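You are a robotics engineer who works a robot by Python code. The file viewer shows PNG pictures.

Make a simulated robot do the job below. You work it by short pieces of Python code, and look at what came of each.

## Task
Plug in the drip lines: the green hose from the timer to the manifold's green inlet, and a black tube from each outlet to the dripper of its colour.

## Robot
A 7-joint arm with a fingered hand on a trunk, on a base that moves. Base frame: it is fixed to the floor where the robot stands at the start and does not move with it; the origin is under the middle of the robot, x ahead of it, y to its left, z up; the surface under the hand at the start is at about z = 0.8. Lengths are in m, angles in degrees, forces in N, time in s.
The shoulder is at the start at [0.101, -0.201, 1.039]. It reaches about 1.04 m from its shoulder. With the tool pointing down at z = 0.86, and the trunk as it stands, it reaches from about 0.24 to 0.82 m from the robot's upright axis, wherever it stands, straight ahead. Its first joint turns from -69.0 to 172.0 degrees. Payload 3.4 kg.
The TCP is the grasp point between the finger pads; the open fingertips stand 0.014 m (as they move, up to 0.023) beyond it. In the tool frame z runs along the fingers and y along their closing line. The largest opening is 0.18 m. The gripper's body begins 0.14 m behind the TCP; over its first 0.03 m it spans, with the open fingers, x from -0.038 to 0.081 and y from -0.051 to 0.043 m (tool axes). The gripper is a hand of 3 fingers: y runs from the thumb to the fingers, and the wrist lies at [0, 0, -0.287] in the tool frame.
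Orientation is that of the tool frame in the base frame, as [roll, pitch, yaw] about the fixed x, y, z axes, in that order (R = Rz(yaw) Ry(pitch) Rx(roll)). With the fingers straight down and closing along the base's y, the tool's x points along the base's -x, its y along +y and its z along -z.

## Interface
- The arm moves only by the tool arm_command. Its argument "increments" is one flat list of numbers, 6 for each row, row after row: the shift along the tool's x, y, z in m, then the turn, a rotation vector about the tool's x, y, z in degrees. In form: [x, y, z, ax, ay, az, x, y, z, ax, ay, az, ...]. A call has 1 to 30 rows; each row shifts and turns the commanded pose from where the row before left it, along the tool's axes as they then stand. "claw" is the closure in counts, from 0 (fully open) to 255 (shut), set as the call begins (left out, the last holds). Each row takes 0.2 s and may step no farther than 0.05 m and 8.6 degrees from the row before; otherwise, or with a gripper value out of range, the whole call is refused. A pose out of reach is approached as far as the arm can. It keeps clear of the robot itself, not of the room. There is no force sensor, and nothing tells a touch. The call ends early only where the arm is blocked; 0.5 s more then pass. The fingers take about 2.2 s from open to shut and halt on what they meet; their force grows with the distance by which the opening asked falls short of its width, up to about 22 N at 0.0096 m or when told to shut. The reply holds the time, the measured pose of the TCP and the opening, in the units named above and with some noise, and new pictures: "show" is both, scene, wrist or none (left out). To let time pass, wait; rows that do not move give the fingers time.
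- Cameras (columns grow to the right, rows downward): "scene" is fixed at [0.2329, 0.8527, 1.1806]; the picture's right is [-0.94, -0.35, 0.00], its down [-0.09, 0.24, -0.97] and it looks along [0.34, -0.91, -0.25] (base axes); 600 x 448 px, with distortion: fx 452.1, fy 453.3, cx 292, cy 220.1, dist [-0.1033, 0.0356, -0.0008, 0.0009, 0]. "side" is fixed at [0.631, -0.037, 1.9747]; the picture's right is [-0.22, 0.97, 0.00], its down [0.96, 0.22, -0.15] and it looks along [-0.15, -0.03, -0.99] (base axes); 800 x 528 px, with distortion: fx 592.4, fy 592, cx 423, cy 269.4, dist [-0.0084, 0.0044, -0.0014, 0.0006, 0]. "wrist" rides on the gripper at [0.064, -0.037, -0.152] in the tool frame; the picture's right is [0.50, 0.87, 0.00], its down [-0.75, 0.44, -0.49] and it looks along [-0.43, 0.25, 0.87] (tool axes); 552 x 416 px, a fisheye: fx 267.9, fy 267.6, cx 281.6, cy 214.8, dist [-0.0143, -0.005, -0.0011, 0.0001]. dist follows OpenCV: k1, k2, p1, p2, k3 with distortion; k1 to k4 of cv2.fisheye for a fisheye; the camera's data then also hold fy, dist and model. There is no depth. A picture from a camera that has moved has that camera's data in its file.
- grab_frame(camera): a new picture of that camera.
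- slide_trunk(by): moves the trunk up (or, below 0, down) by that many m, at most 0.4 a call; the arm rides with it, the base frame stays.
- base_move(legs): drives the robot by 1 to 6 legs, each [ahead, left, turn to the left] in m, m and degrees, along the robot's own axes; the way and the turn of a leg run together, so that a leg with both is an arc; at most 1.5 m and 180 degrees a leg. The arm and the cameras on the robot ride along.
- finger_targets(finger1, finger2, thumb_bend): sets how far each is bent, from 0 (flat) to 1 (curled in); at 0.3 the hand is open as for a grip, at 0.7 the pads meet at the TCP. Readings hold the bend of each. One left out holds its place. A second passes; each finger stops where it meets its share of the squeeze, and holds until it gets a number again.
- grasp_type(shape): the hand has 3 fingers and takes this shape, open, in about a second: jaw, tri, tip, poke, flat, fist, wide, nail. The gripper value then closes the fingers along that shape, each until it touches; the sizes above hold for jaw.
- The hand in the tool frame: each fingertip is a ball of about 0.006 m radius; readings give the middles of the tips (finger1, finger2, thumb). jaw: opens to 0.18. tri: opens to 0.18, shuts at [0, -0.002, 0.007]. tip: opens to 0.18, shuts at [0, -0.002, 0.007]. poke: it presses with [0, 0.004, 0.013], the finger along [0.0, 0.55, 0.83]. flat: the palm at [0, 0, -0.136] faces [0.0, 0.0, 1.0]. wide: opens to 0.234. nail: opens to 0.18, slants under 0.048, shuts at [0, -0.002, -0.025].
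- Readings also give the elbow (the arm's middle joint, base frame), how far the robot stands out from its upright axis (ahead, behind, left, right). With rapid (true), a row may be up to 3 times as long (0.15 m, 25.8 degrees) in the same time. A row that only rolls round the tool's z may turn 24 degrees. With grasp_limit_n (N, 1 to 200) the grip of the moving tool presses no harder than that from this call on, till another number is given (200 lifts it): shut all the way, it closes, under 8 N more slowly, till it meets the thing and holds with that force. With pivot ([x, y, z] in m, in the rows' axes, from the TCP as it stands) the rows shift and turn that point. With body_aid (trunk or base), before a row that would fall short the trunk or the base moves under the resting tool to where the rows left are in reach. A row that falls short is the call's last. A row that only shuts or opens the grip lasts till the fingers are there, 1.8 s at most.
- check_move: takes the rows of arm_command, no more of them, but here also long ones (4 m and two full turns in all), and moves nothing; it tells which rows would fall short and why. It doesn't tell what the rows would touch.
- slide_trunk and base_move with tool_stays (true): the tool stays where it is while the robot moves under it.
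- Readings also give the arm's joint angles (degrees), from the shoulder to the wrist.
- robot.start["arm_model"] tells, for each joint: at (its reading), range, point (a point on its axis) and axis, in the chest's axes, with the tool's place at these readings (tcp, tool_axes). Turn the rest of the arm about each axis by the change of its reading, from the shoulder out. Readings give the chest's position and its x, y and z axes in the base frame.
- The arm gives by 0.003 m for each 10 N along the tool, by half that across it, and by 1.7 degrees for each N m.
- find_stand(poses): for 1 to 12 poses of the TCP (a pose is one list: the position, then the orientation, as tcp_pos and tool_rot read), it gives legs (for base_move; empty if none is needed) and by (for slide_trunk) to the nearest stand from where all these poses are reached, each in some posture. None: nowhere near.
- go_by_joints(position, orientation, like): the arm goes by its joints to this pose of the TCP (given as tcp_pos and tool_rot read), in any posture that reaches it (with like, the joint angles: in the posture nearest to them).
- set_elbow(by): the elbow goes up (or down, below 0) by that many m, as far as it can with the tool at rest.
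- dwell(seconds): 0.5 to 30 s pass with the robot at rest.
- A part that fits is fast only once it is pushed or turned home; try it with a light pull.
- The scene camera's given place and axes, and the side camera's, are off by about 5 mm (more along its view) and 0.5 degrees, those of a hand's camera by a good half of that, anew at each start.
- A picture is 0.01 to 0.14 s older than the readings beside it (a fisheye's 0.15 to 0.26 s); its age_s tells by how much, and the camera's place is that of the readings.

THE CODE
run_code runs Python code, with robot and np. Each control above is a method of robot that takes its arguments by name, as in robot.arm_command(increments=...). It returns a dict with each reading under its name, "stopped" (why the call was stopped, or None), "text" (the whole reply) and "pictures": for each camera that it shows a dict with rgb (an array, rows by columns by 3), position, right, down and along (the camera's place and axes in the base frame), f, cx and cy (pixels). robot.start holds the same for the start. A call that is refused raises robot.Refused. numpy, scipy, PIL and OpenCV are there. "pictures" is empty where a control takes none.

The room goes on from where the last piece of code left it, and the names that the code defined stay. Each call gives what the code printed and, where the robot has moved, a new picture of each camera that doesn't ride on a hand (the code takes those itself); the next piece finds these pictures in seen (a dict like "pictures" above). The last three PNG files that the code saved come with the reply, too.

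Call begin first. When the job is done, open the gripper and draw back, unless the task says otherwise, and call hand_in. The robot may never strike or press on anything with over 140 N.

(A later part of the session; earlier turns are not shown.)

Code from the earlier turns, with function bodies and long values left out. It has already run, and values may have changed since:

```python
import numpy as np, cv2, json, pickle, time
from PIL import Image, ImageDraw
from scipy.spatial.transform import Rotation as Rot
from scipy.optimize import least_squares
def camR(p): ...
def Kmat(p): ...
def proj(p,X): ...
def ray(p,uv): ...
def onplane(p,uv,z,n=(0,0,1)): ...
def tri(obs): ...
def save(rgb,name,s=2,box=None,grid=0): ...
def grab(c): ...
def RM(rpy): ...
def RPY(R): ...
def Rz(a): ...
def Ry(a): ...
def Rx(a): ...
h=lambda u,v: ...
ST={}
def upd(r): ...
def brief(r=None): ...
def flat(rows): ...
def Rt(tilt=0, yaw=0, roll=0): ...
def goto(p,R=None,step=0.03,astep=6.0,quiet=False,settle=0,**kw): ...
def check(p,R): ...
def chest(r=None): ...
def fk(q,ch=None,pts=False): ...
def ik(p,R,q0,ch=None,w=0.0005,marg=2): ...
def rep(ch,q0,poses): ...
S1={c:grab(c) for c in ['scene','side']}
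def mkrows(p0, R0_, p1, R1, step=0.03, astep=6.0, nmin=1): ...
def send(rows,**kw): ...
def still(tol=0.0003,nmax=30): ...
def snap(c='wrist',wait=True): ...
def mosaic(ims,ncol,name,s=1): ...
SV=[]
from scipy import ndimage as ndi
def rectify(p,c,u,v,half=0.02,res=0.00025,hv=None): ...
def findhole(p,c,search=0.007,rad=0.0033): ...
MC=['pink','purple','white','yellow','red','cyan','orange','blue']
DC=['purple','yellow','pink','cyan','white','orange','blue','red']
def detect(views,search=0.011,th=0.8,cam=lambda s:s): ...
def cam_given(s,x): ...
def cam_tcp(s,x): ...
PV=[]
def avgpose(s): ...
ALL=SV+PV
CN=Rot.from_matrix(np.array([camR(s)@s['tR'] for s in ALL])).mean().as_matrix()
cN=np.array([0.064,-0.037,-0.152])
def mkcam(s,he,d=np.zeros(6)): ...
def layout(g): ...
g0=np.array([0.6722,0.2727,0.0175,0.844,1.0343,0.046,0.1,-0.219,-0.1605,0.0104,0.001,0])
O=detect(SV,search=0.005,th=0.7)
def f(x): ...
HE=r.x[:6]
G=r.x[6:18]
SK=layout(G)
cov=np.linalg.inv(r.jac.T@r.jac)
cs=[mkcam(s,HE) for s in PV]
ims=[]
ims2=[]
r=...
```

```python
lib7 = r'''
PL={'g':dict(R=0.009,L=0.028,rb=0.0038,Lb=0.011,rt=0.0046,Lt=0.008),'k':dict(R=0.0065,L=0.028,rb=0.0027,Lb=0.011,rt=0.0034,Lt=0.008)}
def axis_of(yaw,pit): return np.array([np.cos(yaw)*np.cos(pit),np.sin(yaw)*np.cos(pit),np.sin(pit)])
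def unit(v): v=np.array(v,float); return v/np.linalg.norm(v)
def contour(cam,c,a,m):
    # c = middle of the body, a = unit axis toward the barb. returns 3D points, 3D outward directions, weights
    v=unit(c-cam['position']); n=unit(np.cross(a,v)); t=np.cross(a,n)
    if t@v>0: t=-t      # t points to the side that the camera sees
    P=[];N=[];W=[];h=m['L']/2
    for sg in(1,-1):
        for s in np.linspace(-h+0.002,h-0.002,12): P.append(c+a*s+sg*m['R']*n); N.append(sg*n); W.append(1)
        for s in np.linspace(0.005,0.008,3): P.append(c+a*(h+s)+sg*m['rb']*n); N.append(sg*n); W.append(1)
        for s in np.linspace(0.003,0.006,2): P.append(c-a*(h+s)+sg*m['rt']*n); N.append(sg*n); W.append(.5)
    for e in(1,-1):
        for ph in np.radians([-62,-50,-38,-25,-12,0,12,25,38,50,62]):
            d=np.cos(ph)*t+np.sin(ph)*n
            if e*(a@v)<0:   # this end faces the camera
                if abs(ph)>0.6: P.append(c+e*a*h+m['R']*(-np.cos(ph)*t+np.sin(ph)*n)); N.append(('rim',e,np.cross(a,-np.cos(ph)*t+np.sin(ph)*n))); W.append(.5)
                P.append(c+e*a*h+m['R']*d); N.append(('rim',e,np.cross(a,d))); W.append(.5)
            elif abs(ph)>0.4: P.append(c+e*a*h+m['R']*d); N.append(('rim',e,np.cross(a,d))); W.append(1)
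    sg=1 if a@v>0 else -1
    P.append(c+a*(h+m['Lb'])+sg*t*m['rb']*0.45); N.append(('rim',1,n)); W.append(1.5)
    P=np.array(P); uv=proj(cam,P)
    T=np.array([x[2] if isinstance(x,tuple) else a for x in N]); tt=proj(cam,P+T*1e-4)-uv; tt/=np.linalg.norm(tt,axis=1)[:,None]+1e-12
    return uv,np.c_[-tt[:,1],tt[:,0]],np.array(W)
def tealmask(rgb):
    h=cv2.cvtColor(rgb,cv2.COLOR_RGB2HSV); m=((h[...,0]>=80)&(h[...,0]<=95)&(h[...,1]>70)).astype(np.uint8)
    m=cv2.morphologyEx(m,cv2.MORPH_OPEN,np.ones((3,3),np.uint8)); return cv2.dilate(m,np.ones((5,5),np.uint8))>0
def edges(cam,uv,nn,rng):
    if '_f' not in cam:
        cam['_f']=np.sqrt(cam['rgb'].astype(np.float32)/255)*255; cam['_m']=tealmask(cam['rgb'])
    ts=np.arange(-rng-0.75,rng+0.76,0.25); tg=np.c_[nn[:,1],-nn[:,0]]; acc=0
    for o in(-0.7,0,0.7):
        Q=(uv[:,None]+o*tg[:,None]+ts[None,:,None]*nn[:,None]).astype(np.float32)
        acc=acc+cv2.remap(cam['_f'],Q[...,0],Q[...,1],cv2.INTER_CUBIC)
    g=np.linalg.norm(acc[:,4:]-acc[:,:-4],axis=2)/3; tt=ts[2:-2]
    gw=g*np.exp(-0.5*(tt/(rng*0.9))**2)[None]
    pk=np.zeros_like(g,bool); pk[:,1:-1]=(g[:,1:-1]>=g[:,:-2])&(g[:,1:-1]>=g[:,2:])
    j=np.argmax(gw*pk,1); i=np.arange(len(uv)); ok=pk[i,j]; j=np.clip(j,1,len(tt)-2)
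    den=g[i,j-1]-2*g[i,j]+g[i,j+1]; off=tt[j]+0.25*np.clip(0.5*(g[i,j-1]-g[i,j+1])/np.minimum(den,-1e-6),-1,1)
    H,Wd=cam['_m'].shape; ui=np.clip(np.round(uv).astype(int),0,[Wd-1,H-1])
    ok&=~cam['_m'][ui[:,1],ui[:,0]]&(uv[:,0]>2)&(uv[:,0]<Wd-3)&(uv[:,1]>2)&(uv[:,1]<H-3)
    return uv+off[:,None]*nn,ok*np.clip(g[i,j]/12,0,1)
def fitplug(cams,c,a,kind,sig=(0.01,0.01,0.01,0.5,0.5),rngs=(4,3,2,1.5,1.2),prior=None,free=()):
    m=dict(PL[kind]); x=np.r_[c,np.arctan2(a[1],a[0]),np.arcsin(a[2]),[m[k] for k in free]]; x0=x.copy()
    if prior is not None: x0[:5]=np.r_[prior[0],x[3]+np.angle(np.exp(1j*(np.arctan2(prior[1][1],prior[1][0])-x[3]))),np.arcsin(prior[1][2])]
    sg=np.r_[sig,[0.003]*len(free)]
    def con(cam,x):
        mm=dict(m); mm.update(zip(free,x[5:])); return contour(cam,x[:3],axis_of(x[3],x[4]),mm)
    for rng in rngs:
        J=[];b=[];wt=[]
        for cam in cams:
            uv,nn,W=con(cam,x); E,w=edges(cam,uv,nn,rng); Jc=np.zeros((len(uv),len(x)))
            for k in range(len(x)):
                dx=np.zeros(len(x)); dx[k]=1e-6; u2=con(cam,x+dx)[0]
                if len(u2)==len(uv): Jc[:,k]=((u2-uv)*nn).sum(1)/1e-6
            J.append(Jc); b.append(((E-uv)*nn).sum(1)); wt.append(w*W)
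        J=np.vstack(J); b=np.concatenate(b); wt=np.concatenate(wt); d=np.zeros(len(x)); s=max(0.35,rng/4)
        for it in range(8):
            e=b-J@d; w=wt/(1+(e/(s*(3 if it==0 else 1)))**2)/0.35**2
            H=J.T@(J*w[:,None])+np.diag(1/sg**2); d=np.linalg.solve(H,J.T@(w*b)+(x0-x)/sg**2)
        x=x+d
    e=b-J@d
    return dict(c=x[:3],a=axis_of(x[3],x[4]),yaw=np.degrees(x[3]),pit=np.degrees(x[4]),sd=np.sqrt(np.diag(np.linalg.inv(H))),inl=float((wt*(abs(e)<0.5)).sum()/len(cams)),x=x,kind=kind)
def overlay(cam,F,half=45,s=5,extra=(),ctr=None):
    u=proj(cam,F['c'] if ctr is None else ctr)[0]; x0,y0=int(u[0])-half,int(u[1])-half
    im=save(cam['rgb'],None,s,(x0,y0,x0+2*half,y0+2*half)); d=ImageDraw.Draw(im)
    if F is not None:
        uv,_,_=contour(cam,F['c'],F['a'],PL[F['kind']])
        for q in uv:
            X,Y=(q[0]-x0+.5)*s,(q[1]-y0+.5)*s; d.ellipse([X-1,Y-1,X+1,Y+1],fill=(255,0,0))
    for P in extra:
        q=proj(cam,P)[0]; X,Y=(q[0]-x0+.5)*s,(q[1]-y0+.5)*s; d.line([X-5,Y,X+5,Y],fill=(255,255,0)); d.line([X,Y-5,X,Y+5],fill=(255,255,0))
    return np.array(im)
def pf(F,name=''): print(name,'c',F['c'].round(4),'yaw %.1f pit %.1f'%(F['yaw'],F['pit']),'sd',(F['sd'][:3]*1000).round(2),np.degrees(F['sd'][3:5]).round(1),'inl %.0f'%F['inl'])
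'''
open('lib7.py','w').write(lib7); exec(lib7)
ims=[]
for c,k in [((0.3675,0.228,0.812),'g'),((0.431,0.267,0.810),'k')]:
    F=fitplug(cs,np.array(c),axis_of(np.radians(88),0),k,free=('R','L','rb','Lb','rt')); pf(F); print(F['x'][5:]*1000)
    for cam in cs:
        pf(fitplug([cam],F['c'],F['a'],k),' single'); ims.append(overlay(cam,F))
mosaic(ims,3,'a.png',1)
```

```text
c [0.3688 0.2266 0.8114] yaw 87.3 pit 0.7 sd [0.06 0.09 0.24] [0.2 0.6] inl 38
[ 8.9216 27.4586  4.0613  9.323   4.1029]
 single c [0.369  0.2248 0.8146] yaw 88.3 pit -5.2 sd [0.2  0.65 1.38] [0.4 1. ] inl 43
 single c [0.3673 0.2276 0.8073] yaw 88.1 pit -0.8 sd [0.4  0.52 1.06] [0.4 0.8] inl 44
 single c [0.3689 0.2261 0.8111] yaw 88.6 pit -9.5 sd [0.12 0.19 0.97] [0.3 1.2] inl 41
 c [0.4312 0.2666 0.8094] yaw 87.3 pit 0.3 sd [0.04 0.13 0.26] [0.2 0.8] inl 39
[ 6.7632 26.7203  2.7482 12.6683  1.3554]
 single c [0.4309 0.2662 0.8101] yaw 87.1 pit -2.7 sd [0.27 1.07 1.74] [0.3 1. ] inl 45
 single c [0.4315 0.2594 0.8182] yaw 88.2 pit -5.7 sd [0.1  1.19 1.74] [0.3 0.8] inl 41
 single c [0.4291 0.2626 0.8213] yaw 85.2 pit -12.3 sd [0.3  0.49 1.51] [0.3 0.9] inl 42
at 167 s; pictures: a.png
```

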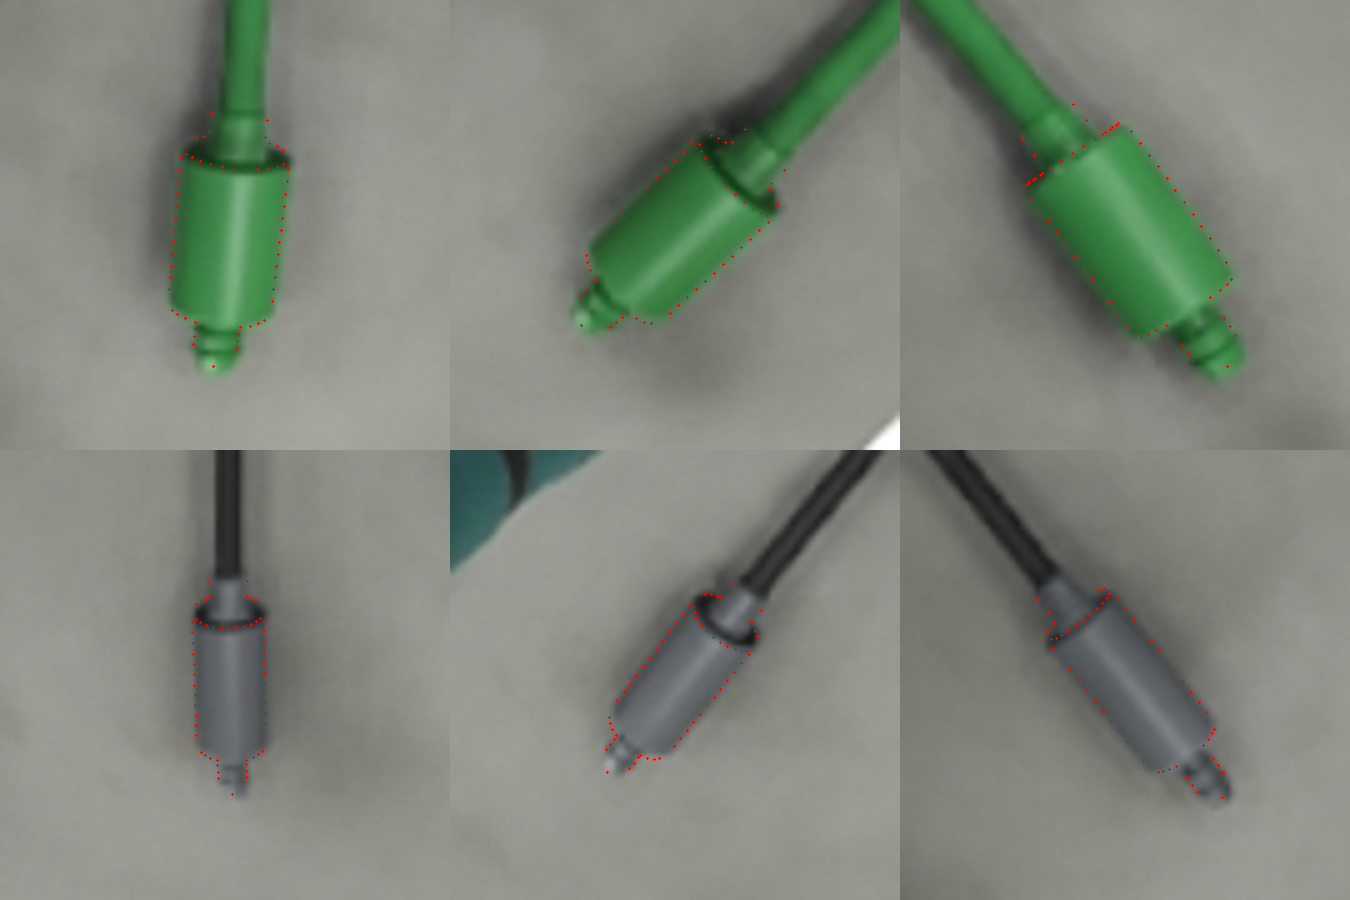

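```python
PL['k'].update(R=0.0067,L=0.0272,Lb=0.012,rt=0.0033); PL['g'].update(L=0.0275,Lb=0.012,rb=0.004,rt=0.0042)
ZT=0.8025
lib8 = r'''
CM={}
def sync(): CM['p']=ST['p'].copy(); CM['R']=ST['R'].copy()
def mv(p=None,R=None,d=None,step=0.03,astep=6.0,quiet=True,gain=None,nmin=1,**kw):
    # dead-reckoned commanded pose, blended with the readings on long moves
    R=CM['R'] if R is None else R
    p=(CM['p']+(0 if d is None else np.array(d,float))) if p is None else np.array(p,float)
    L=np.linalg.norm(p-CM['p'])
    r=send(mkrows(CM['p'],CM['R'],p,R,step,astep,nmin),**kw)
    e=ST['p']-p; ev=Rot.from_matrix(ST['R']@R.T).as_rotvec()
    g=(0.4 if L>0.04 else 0) if gain is None else gain
    if np.linalg.norm(e)>0.012 or np.degrees(np.linalg.norm(ev))>2.5 or r['stopped']:
        print('!! off',(e*1000).round(1),np.degrees(ev).round(1),r['joint angles']); g=1; CM['bad']=True
    CM['p']=p+g*e; CM['R']=Rot.from_rotvec(g*ev).as_matrix()@R
    if not quiet: print('mv',p.round(4),'err',(e*1000).round(1),np.degrees(ev).round(1),'J',r['joint angles'])
    return r
def tips(): return np.array(ST['r']['fingertips'])
def fing(f1=None,f2=None,th=None):
    kw={k:float(v) for k,v in dict(finger1=f1,finger2=f2,thumb_bend=th).items() if v is not None}
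    return upd(robot.finger_targets(**kw))
'''
open('lib8.py','w').write(lib8); exec(lib8); sync()
fing(0.55,0.55,0.55); fing(0.67,0.67,0.67)
mv([0.37,0.35,0.86],Rt(0,60),quiet=False); mv([0.37,0.35,0.832],Rt(0,60),quiet=False)
ims=[]
for z in np.arange(0.828,0.8115,-0.002):
    mv([0.37,0.35,z]); upd(robot.dwell(seconds=0.5)); c=mkcam(snap(wait=False),HE)
    print('%.3f'%z,ST['p'],c['tp2'],tips()[:,2],np.hypot(*tips()[:,:2].T),ST['r']['tool_rot'])
    s=grab('scene'); u=proj(s,[0.37,0.35,0.81])[0].astype(int); ims.append(s['rgb'][u[1]-45:u[1]+20,u[0]-40:u[0]+40])
mv(d=[0,0,0.04])
mosaic(ims,3,'a.png',5)
```

```text
mv [0.37 0.35 0.86] err [-0.5  0.   0.6] [-0.1 -0.1 -0.3] J [92.4, -1.8, -91.8, 113.8, 86.5, -89.8, -34.1]
mv [0.37  0.35  0.832] err [-0.8 -0.1 -0.8] [-0.  -0.   0.2] J [90.8, -1.8, -94.9, 113.3, 83.9, -87.5, -34.9]
0.828 [0.3696 0.3507 0.829 ] [0.3696 0.3513 0.8283] [0.0074 0.0076 0.0075] [0.0134 0.0142 0.0128] [-180.0, 0.1, -119.8]
0.826 [0.3699 0.3503 0.8252] [0.3697 0.3509 0.8246] [0.0074 0.0076 0.0075] [0.0134 0.0142 0.0128] [-180.0, 0.1, -119.8]
0.824 [0.3699 0.35   0.8226] [0.3697 0.3507 0.8224] [0.0074 0.0076 0.0075] [0.0134 0.0142 0.0128] [-180.0, 0.1, -119.8]
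0.822 [0.3702 0.351  0.8208] [0.3702 0.3516 0.8212] [0.0074 0.0076 0.0075] [0.0134 0.0142 0.0128] [-180.0, 0.1, -119.8]
0.820 [0.3681 0.3501 0.8207] [0.3687 0.3498 0.8197] [0.0074 0.0076 0.0075] [0.0134 0.0142 0.0128] [-180.0, 0.0, -119.8]
0.818 [0.3703 0.3496 0.8184] [0.3707 0.3505 0.8176] [0.0074 0.0076 0.0075] [0.0134 0.0142 0.0128] [-180.0, 0.0, -119.8]
0.816 [0.3693 0.3501 0.8152] [0.3704 0.35   0.8146] [0.0074 0.0076 0.0075] [0.0134 0.0142 0.0128] [-180.0, 0.0, -119.8]
0.814 [0.37   0.3499 0.8141] [0.3697 0.3501 0.814 ] [0.0074 0.0076 0.0075] [0.0134 0.0142 0.0128] [-180.0, 0.0, -119.8]
0.812 [0.3697 0.3501 0.815 ] [0.3694 0.3501 0.8145] [0.0074 0.0072 0.0072] [0.0125 0.0141 0.0133] [-180.0, 0.1, -119.9]
at 184 s; pictures: scene, side, a.png
```

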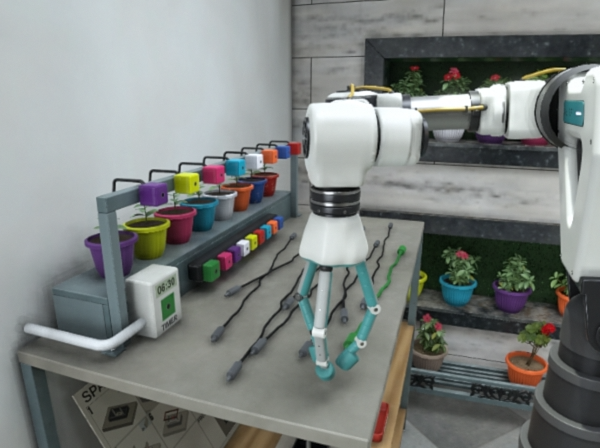

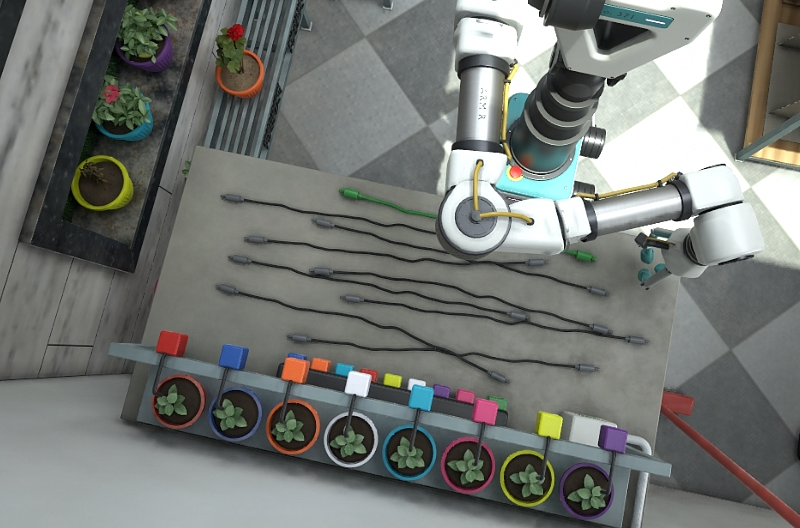

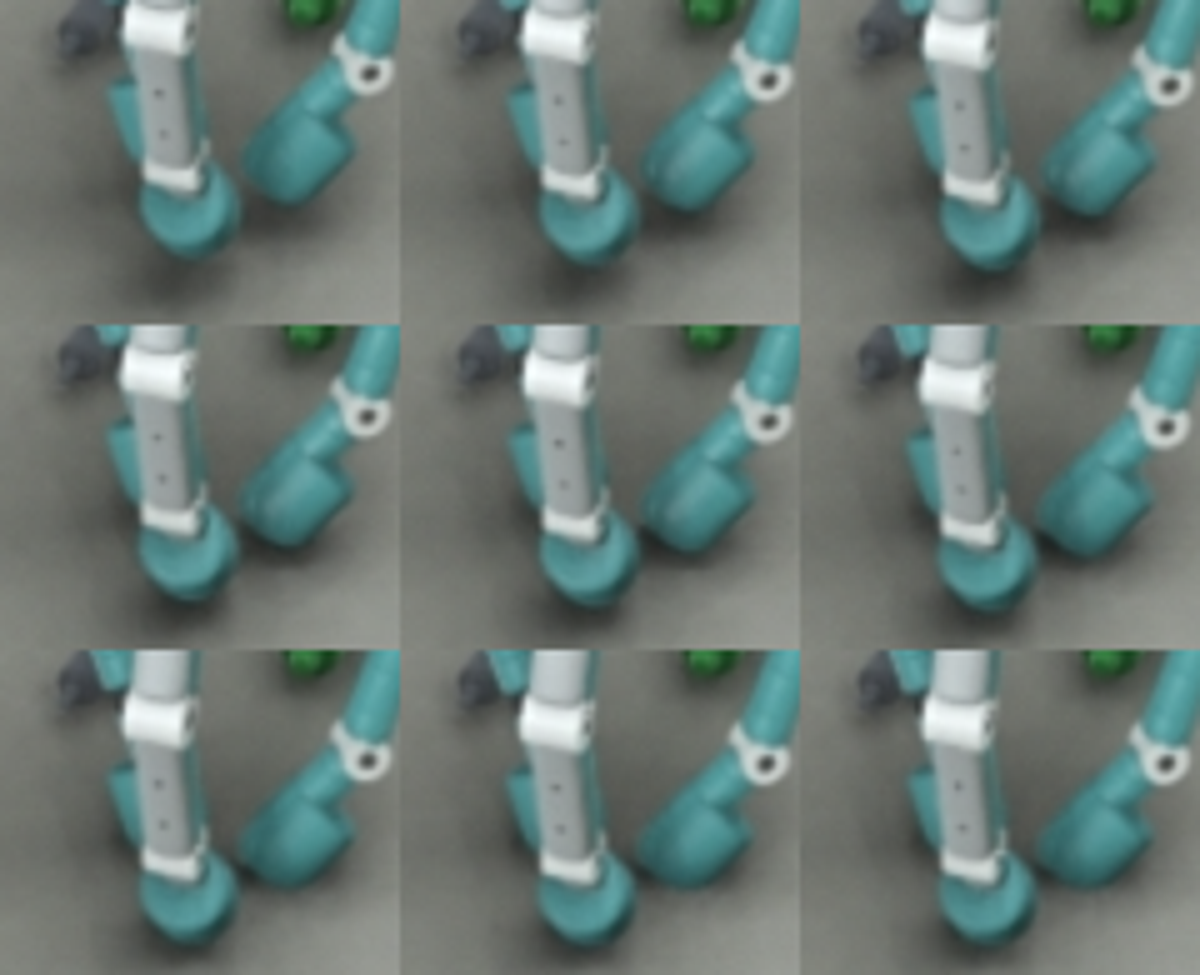

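```python
sd=S1['side']
for nm,c,k in [('g',(0.3688,0.2266,0.8114),'g'),('k',(0.4312,0.2666,0.8094),'k')]:
    print(proj(sd,c), onplane(sd,[h(1171,512) if k=='g' else h(1195,582)],c[2]))
def topmap(cam,name=None,x=(0.27,0.72),y=(-0.62,0.45),res=0.0007,z=0.808,marks=None):
    c=[(x[0]+x[1])/2,(y[0]+y[1])/2,z]; hy=(y[1]-y[0])/2; hx=(x[1]-x[0])/2
    im=Image.fromarray(rectify(cam,c,[0,-1,0],[-1,0,0],hy,res,hx)); d=ImageDraw.Draw(im)
    for yy in np.arange(-0.6,0.45,0.05):
        if y[0]<yy<y[1]: X=(y[1]-yy)/res; d.line([X,im.height-8,X,im.height],fill=(255,255,0)); d.line([X,0,X,8],fill=(255,255,0)); d.text((X+2,im.height-20),'%.2f'%yy,fill=(255,255,0))
    for xx in np.arange(0.25,0.75,0.05):
        if x[0]<xx<x[1]: Y=(x[1]-xx)/res; d.line([0,Y,8,Y],fill=(255,255,0)); d.line([im.width-8,Y,im.width,Y],fill=(255,255,0)); d.text((10,Y-5),'%.2f'%xx,fill=(255,255,0))
    for k,p in (marks or {}).items(): d.text(((y[1]-p[1])/res-8,(x[1]-p[0])/res-24),k,fill=(255,0,0))
    if name: im.save(name)
    return im
raw={'T1-':(466,397),'T1+':(1015,488),'T2-':(646,445),'T2+':(1195,582),'T3-':(513,480),'T3+':(1075,524),'T4-':(480,518),'T4+':(1037,632),'T5-':(643,544),'T5+':(1200,658),'T6-':(705,597),'T6+':(1273,681),'T7-':(455,577),'T7+':(994,753),'T8-':(599,677),'T8+':(1171,736),'G-':(700,387),'G+':(1171,512)}
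PP={k:onplane(sd,[h(*v)],0.81)[0] for k,v in raw.items()}
for k,v in PP.items(): print(k,v)
topmap(sd,'a.png',marks=PP)
```

```text
[[581.5367 260.1568]] [[0.3584 0.2322 0.8114]]
[[595.2917 295.0891]] [[0.4218 0.2688 0.8094]]
T1- [ 0.4019 -0.4858  0.81  ]
T1+ [0.369  0.0757 0.81  ]
T2- [ 0.4092 -0.2953  0.81  ]
T2+ [0.4219 0.2686 0.81  ]
T3- [ 0.474  -0.4164  0.81  ]
T3+ [0.3914 0.1415 0.81  ]
T4- [ 0.5188 -0.4383  0.81  ]
T4+ [0.5054 0.1262 0.81  ]
T5- [ 0.5075 -0.2731  0.81  ]
T5+ [0.4947 0.2871 0.81  ]
T6- [ 0.5451 -0.2002  0.81  ]
T6+ [0.5008 0.3608 0.81  ]
T7- [ 0.5816 -0.4466  0.81  ]
T7+ [0.6297 0.1093 0.81  ]
T8- [ 0.6448 -0.2823  0.81  ]
T8+ [0.5753 0.2734 0.81  ]
G- [ 0.3385 -0.2569  0.81  ]
G+ [0.358  0.2325 0.81  ]
at 184 s; pictures: a.png
```

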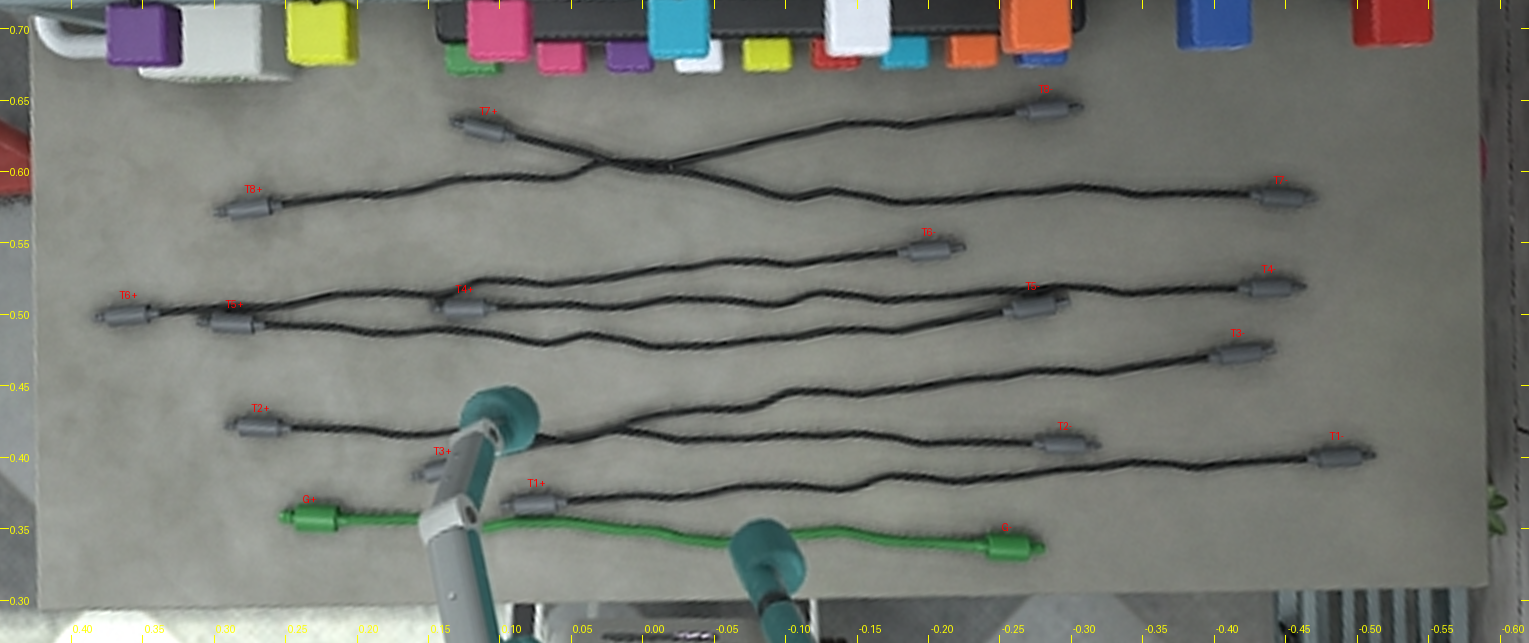

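```python
lib9 = r'''
def template(kind,res):
    m=PL[kind]; n=int(0.036/res); yy,xx=np.mgrid[-n:n+1,-n:n+1]*res; return xx,yy,m,n
def coarse(cam,c,yaw=None,kind='k',search=0.015,dyaw=20,res=0.0005,blur=0.0007):
    # top-down template search for a plug lying on the table
    m=PL[kind]; z=ZT+m['R']; c=np.array([c[0],c[1],z]); half=search+0.036
    im=rectify(cam,c,[1,0,0],[0,1,0],half,res).astype(np.float32); g=im[...,0] if kind=='g' else im[...,:2].mean(2)
    n=int(0.035/res); yy,xx=np.mgrid[-n:n+1,-n:n+1]*res; best=(-2,); h=m['L']/2
    for y in (np.arange(0,360,4) if yaw is None else yaw+np.arange(-dyaw,dyaw+1,2)):
        s=xx*np.cos(np.radians(y))+yy*np.sin(np.radians(y)); t=abs(-xx*np.sin(np.radians(y))+yy*np.cos(np.radians(y)))
        T=np.ones_like(s); v=0.0 if kind=='g' else 0.45
        T[(s<-h)&(t<(0.0035 if kind=='g' else 0.0025))]=0; T[(s<-h)&(s>-h-m['Lt'])&(t<m['rt'])]=v; T[(abs(s)<=h)&(t<m['R'])]=v; T[(s>h)&(s<h+m['Lb'])&(t<m['rb'])]=v
        T=ndi.gaussian_filter(T,blur/res).astype(np.float32); W=((t<m['R']+0.004)&(abs(s)<0.033)).astype(np.float32)
        M=np.nan_to_num(cv2.matchTemplate(g,T,cv2.TM_CCOEFF_NORMED,mask=W),nan=-1,posinf=-1,neginf=-1); j,i=np.unravel_index(M.argmax(),M.shape)
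        if M[j,i]>best[0]: best=(M[j,i],c+[(i+n)*res-half,(j+n)*res-half,0],y)
    return best
def wsnap(): return mkcam(snap(),HE)
def tablefit(cams,c,yaw,kind):
    c=np.array([c[0],c[1],ZT+PL[kind]['R']])
    return fitplug(cams,c,axis_of(np.radians(yaw),0),kind,sig=(0.01,0.01,0.0002,0.5,0.01),rngs=(2.5,2,1.5,1.2))
'''
open('lib9.py','w').write(lib9); exec(lib9)
# side-camera correction from plugs measured with the wrist camera
cs_all=[mkcam(s,HE) for s in SV+PV]
A=[];B=[];PLUG={}
for k,v in PP.items():
    kind='g' if k[0]=='G' else 'k'
    sc,c,y=coarse(sd,v,90 if k[-1]=='+' else -90,kind,search=0.006,blur=0.0015)
    res=[]
    for cam in cs_all:
        g=c+[0.008,-0.003,0]; u=proj(cam,g)[0]
        if np.linalg.norm(g-cam['position'])<0.36 and np.hypot(u[0]-281,u[1]-215)<250 and 25<u[1]<390:
            s2,c2,y2=coarse(cam,g,y,kind,search=0.008,dyaw=6)
            if s2>0.8: res.append(np.r_[c2[:2],y2])
    if res: m=np.median(res,0); A.append(proj(sd,c)[0]); B.append([m[0],m[1],c[2]]); print(k,round(sc,2),c[:2],y,len(res),m,np.std(res,0))
    PLUG[k]=(c,y)
A=np.array(A);B=np.array(B)
r=least_squares(lambda x:np.r_[(proj(cam_given(sd,x),B)-A).ravel()/0.4,x[:3]/0.007,x[3:]/0.009],np.zeros(6),loss='soft_l1',x_scale=0.001); XS=r.x; print(XS,np.abs(r.fun).max())
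def sidecam(): return cam_given(dict(grab('side')),XS)
sdc=cam_given(sd,XS)
PLUG={k:(onplane(sdc,proj(sd,c),c[2])[0],y) for k,(c,y) in PLUG.items()}; print(PLUG)
```

```text
Traceback (most recent call last):
  File "code23", line 38, in <module>
    r=least_squares(lambda x:np.r_[(proj(cam_given(sd,x),B)-A).ravel()/0.4,x[:3]/0.007,x[3:]/0.009],np.zeros(6),loss='soft_l1',x_scale=0.001); XS=r.x; print(XS,np.abs(r.fun).max())
  File "code23", line 38, in <lambda>
    r=least_squares(lambda x:np.r_[(proj(cam_given(sd,x),B)-A).ravel()/0.4,x[:3]/0.007,x[3:]/0.009],np.zeros(6),loss='soft_l1',x_scale=0.001); XS=r.x; print(XS,np.abs(r.fun).max())
                                    ~~~~^^^^^^^^^^^^^^^^^^^
ValueError: operands could not be broadcast together with shapes (1,0) (3,)
at 184 s; pictures: none, as the robot has not moved
```

```python
fing(0.70,0.70,0.57); print(tips())
def grasp_pose(c,yaw,kind,tilt,back=0.0185,gap=0.003,roll=0,dz=0):
    m=PL[kind]; a=axis_of(np.radians(yaw),0); R=Rt(tilt,yaw,roll)
    Pg=np.array(c)+a*(m['L']/2-back); gc=np.array([0,0.0033-m['R']-0.006-gap,0.007])
    p=Pg-R@gc
    low=min((p+R@t)[2] for t in ([0.0058,0.0033,0.007],[0,-0.03,0.0075]))
    p[2]+=max(0,ZT+0.0053-low)+dz
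    return p,R
cG=np.array([0.3688,0.2266,0.8115]); yG=87.3
p,R=grasp_pose(cG,yG,'g',35); print(p)
mv([0.37,0.28,0.9],Rt(15,75)); print(check(p,R)[:100])
mv(p+[0,0,0.04],R,quiet=False)
cam=wsnap(); F=tablefit([cam],cG,yG,'g'); pf(F)
save(cam['rgb'],'a.png',2); save(overlay(cam,F,60,6),'b.png',1)
```

```text
[[ 0.0054  0.0033  0.0065]
 [-0.0062  0.0029  0.0074]
 [ 0.     -0.0367  0.0074]]
[0.3537 0.2185 0.8172]
every row is in reach
fingertips at the last pose, as now bent (base frame): [[0.351, 0.217, 0.809],
mv [0.3537 0.2185 0.8572] err [ 1.5  3.3 -1.3] [-0.2  0.3  0. ] J [124.8, 29.8, -147.2, 143.7, 28.1, -17.1, -30.5]
 c [0.3678 0.2255 0.8115] yaw 87.1 pit -0.1 sd [0.06 0.26 0.19] [0.3 0.3] inl 41
at 192 s; pictures: scene, side, a.png, b.png
```

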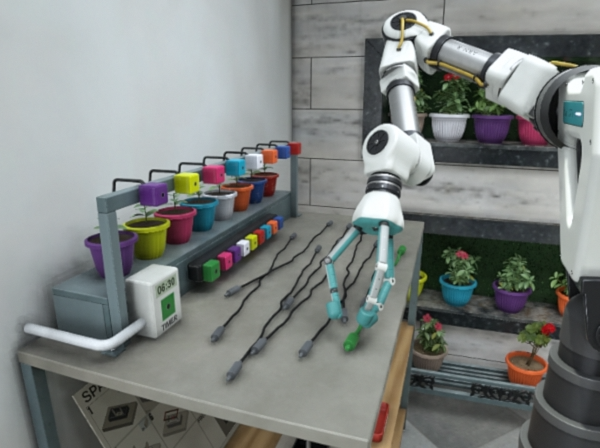

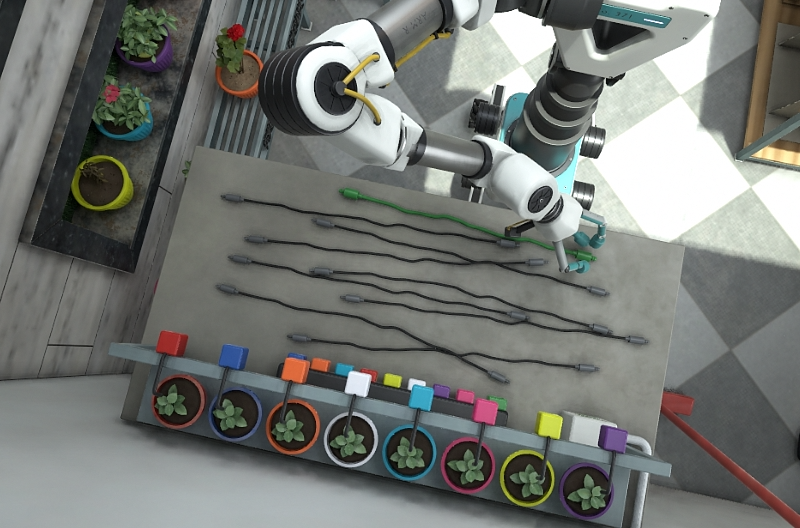

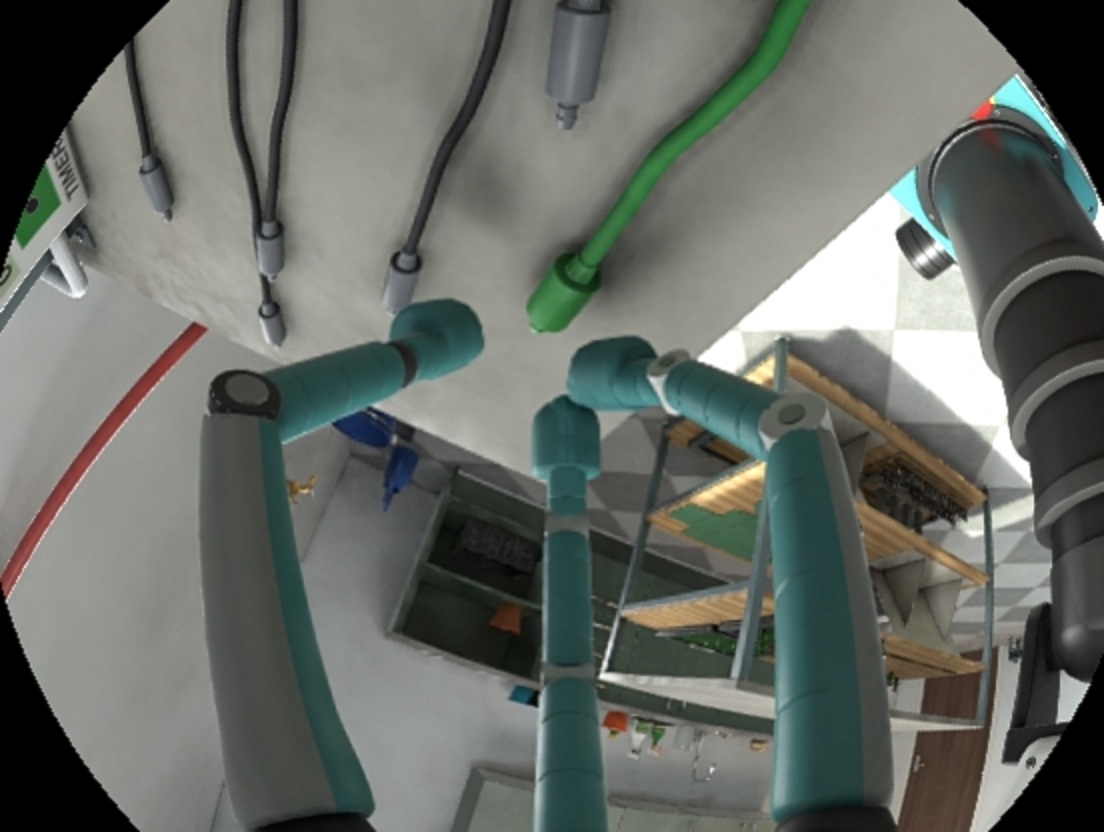

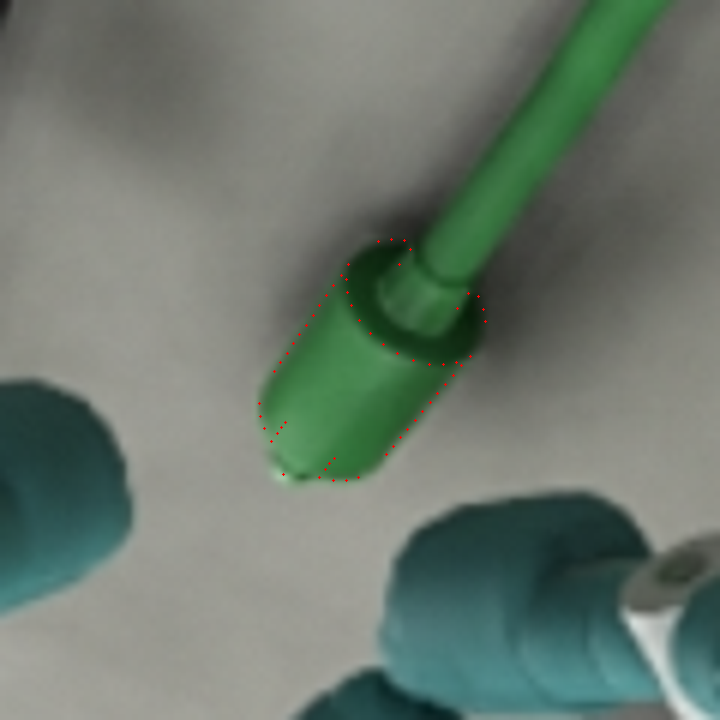

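```python
for q0 in ([95,20,-95,125,85,-85,-60],[60,20,-70,125,85,-60,-60],ST['r']['joint angles']):
    for tl in (35,28):
        p_,R_=grasp_pose(cG,yG,'g',tl)
        q,e=ik(p_,R_,np.array(q0,float),marg=0.5); print(tl,q.round(),round(e,4),fk(q,None,True)[2][3])
print(coarse(cs[0],[0.431,0.267],88,'k'),coarse(cs[0],[0.369,0.227],88,'g'),coarse(sd,PP['T2+'],90,'k',blur=0.0015))
```

```text
35 [ 105.   39. -132.  143.   42.  -32.  -54.] 0.0006 [ 0.3582 -0.2796  1.2033]
28 [ 38.  29. -57. 143.  54. -96. -89.] 0.0018 [ 0.25   -0.2158  0.8855]
35 [ 105.   39. -132.  143.   42.  -32.  -54.] 0.0006 [ 0.3582 -0.2796  1.2033]
28 [ 38.  29. -57. 143.  54. -96. -89.] 0.0018 [ 0.25   -0.2158  0.8855]
35 [ 105.   39. -132.  143.   42.  -32.  -54.] 0.0006 [ 0.3582 -0.2796  1.2033]
28 [ 107.   34. -128.  143.   52.  -39.  -55.] 0.001 [ 0.3761 -0.2486  1.222 ]
(np.float32(0.7529466), array([0.4305, 0.264 , 0.8092]), np.int64(88)) (np.float32(0.7575174), array([0.369 , 0.2255, 0.8115]), np.int64(88)) (np.float32(0.7644968), array([0.4259, 0.2626, 0.8092]), np.int64(80))
at 192 s; pictures: none, as the robot has not moved
```

```python
need=[('G+',)+grasp_pose(cG,yG,'g',35),('G-',)+grasp_pose([0.38,-0.05,0.81],-90,'g',30),('T1-',)+grasp_pose([0.41,-0.49,0.81],-90,'k',28),('T2-',)+grasp_pose([0.42,-0.3,0.81],-90,'k',28),('T6-',)+grasp_pose([0.55,-0.2,0.81],-90,'k',28),
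('T+',)+grasp_pose([0.45,0.05,0.81],90,'k',28),('T+b',)+grasp_pose([0.40,0.1,0.81],150,'k',28),('tim',np.array([0.65,0.29,0.85]),Rt(35)),('m1',np.array([0.65,0.06,0.85]),Rt(28)),('m2',np.array([0.65,-0.26,0.85]),Rt(28)),('d1',np.array([0.65,0.28,1.04]),Rt(28)),('d4',np.array([0.65,-0.03,1.04]),Rt(28)),('d8',np.array([0.66,-0.42,1.04]),Rt(28))]
ch=chest()
for dx,dy,dz in [(0,0,0),(-0.06,0,0),(-0.06,-0.04,0),(-0.1,-0.04,0)]:
    print(dx,dy,dz)
    for nm,p_,R_ in need:
        q,e=ik(p_,R_,np.array([95,30,-90,110,70,-80,-30.]),(ch[0]+[dx,dy,dz],ch[1]),marg=0.5); print('  ',nm,q.round(),round(e,4))
```

```text
0 0 0
   G+ [ 105.   39. -132.  143.   42.  -32.  -54.] 0.0006
   G- [ 109.   30. -123.  137.   87.  -93.  104.] 0.0002
   T1- [ 33.  89. -48. 118.  56. -88.  34.] 0.0001
   T2- [  86.   74. -101.  133.   61. -102.   61.] 0.0001
   T6- [ 100.   47. -113.  111.   73.  -96.   66.] 0.0
   T+ [  65.   64.  -73.  135.   85.  -66. -114.] 0.0001
   T+b [  78.   44.  -81.  119.  105.  -86. -166.] 0.0001
   tim [  90.    7. -103.  100.   47.  -83.   11.] 0.0
   m1 [ 85.  39. -94. 117.  50. -80.  -7.] 0.0
   m2 [ 65.  72. -68. 112.  60. -66. -46.] 0.0
   d1 [115.   7. -98.  98.  81. -82.   1.] 0.0
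   d4 [110.  50. -93. 120.  76. -83. -19.] 0.0
   d8 [ 97.  75. -75.  91.  83. -80. -74.] 0.0
-0.06 0 0
   G+ [ 63.  44. -80. 136.  64. -63. -88.] 0.0001
   G- [ 108.   29. -122.  127.   87.  -93.   95.] 0.0001
   T1- [ 69.  81. -80. 108.  56. -90.  31.] 0.0
   T2- [  91.   67. -105.  122.   64.  -99.   58.] 0.0001
   T6- [  98.   41. -112.   98.   74.  -94.   59.] 0.0
   T+ [  70.   59.  -75.  124.   89.  -67. -119.] 0.0
   T+b [  73.   38.  -73.  107.  103.  -94. -171.] 0.0003
   tim [ 86.   5. -98.  88.  46. -80.   1.] 0.0
   m1 [ 85.  35. -92. 105.  53. -77. -14.] 0.0
   m2 [ 71.  64. -71. 100.  62. -66. -51.] 0.0
   d1 [112.   4. -97.  85.  79. -81.  -8.] 0.0
   d4 [108.  45. -92. 108.  76. -81. -26.] 0.0
   d8 [ 99.  66. -78.  77.  82. -79. -79.] 0.0
-0.06 -0.04 0
   G+ [ 65.  37. -82. 134.  61. -64. -84.] 0.0001
   G- [ 109.   23. -121.  124.   90.  -92.   98.] 0.0001
   T1- [ 73.  79. -85. 113.  57. -93.  36.] 0.0001
   T2- [  95.   62. -110.  124.   67.  -99.   64.] 0.0001
   T6- [  99.   37. -113.   98.   77.  -94.   62.] 0.0
   T+ [  71.   54.  -77.  125.   86.  -66. -114.] 0.0
   T+b [  79.   34.  -81.  106.  105.  -89. -170.] 0.0001
   tim [ 86.  -1. -98.  82.  46. -80.   0.] 0.0001
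   m1 [ 86.  30. -93. 103.  53. -77. -11.] 0.0
   m2 [ 72.  61. -74. 103.  59. -68. -46.] 0.0
   d1 [111.  -2. -96.  78.  79. -82.  -9.] 0.0001
   d4 [109.  40. -94. 107.  76. -81. -22.] 0.0
   d8 [ 99.  66. -79.  84.  81. -79. -72.] 0.0
-0.1 -0.04 0
   G+ [ 67.  36. -81. 128.  67. -62. -89.] 0.0001
   G- [ 107.   22. -120.  117.   90.  -92.   92.] 0.0
   T1- [ 79.  74. -90. 105.  58. -92.  35.] 0.0001
   T2- [  96.   58. -110.  116.   68.  -97.   61.] 0.0001
   T6- [  98.   33. -111.   88.   77.  -93.   57.] 0.0
   T+ [  73.   51.  -77.  117.   89.  -67. -118.] 0.0
   T+b [  65.   26.  -59.   98.   93. -106. -171.] 0.002
   tim [ 84.  -4. -95.  72.  46. -77.  -7.] 0.0001
   m1 [ 85.  26. -91.  94.  54. -76. -17.] 0.0
   m2 [ 75.  56. -74.  94.  61. -67. -50.] 0.0
   d1 [108.  -5. -94.  67.  77. -82. -16.] 0.0001
   d4 [108.  36. -93.  98.  76. -80. -27.] 0.0
   d8 [100.  59. -79.  73.  81. -78. -76.] 0.0
at 192 s; pictures: none, as the robot has not moved
```

```python
mv([0.45,0.25,0.95],Rt(15,60),quiet=False)
r=upd(robot.base_move(legs=[[-0.085,-0.015,0]])); print(still()); print(ST['r']['text']); sync()
p,R=grasp_pose(cG,yG,'g',33)
mv([0.39,0.25,0.92],Rt(20,75),quiet=False)
mv(p+[0,0,0.04],R,quiet=False); print(ST['r']['elbow'])
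```

```text
mv [0.45 0.25 0.95] err [-1.  -0.6  1.4] [-0.  -0.1 -0. ] J [147.7, 6.9, -128.2, 128.5, 115.1, -30.6, -53.6]
5
time: 199.6
tcp_pos: [0.3648, 0.2323, 0.9518]
tool_rot: [-179.9, 15.0, -120.0]
width: 0.0262
shape: fingers
bend: [0.7, 0.7, 0.56]
fingertips: [[0.0054, 0.0033, 0.0065], [-0.0062, 0.0029, 0.0074], [0.0, -0.0367, 0.0074]]
joint angles: [147.5, 6.8, -128.0, 128.3, 115.3, -30.8, -53.7]
elbow: [0.214, -0.0934, 1.4629]
trunk travel left (down, up): [-0.279, 0.263]
robot x, y, heading: [-0.0829, 0.1307, 0.0]
stands out: [0.514, 0.274, 0.265, 0.309]
chest position: [-0.0529, 0.1284, 1.1739]
chest axes: [[0.9955, -0.0008, -0.0947], [0.0009, 1.0, 0.002], [0.0947, -0.002, 0.9955]]
mv [0.39 0.25 0.92] err [-0.3 -0.2  0.7] [-0.1 -0.1  0.1] J [138.7, 9.6, -130.0, 124.9, 108.0, -26.7, -68.8]
mv [0.3537 0.2187 0.8574] err [-0.2 -2.6 -0.1] [ 0.   0.3 -0.1] J [121.4, 28.6, -134.6, 133.7, 70.8, -20.2, -67.0]
[0.2849, -0.2358, 1.3062]
at 203 s; pictures: scene, side
```

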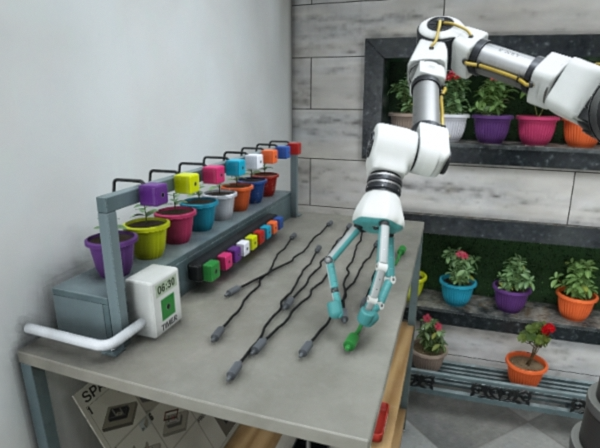

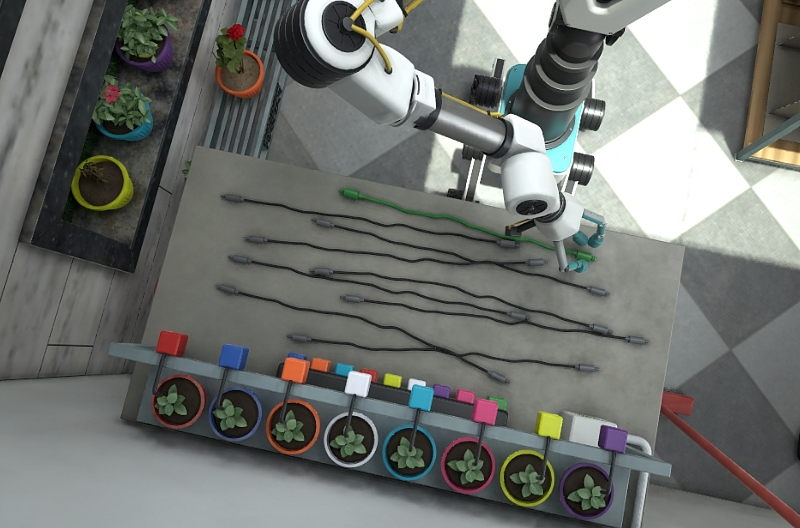

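```python
r=upd(robot.set_elbow(by=-0.18)); brief(); print(r['elbow'])
cam=wsnap(); F=tablefit([cam],cG,yG,'g'); pf(F); print(cam['tp2'],CM['p'])
def syncv(cam,g=1.0):
    CM['p']=CM['p']+g*(cam['tp2']-CM['p']); CM['R']=Rot.from_rotvec(g*Rot.from_matrix(cam['tR2']@CM['R'].T).as_rotvec()).as_matrix()@CM['R']
syncv(cam)
p,R=grasp_pose(F['c'],F['yaw'],'g',33)
mv(p+[0,0,0.02],R,step=0.012); cam1=wsnap()
mv(p,R,step=0.008,quiet=False); cam2=wsnap(); print(tips())
F2=tablefit([cam2],F['c'],F['yaw'],'g'); pf(F2); print('in tool',cam2['tR2'].T@(F2['c']-cam2['tp2']))
mosaic([overlay(cam1,F,60,6),overlay(cam2,F2,60,6)],2,'a.png')
```

```text
t 204.9 p [0.354, 0.2177, 0.8576] rot [179.6, 33.0, -93.0] w 0.0262 bend [0.7, 0.7, 0.56] J [89.6, 40.2, -98.5, 133.9, 73.5, -51.7, -80.7] stop None
[0.2745, -0.2953, 1.1338]
 c [0.3681 0.2247 0.8115] yaw 87.3 pit -0.2 sd [0.06 0.25 0.19] [0.3 0.4] inl 41
[0.3538 0.2174 0.8568] [0.3536 0.2177 0.8573]
mv [0.353  0.2169 0.8174] err [ 0.3 -0.1 -0.8] [-0.1 -0.3 -0. ] J [85.1, 39.7, -101.1, 132.3, 66.6, -50.2, -80.5]
[[ 0.0054  0.0033  0.0065]
 [-0.0062  0.0029  0.0074]
 [ 0.     -0.0367  0.0074]]
 c [0.3675 0.2239 0.8115] yaw 86.9 pit -0.0 sd [0.06 0.34 0.19] [0.3 0.3] inl 33
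in tool [-0.0023 -0.0148  0.0087]
at 211 s; pictures: scene, side, a.png
```

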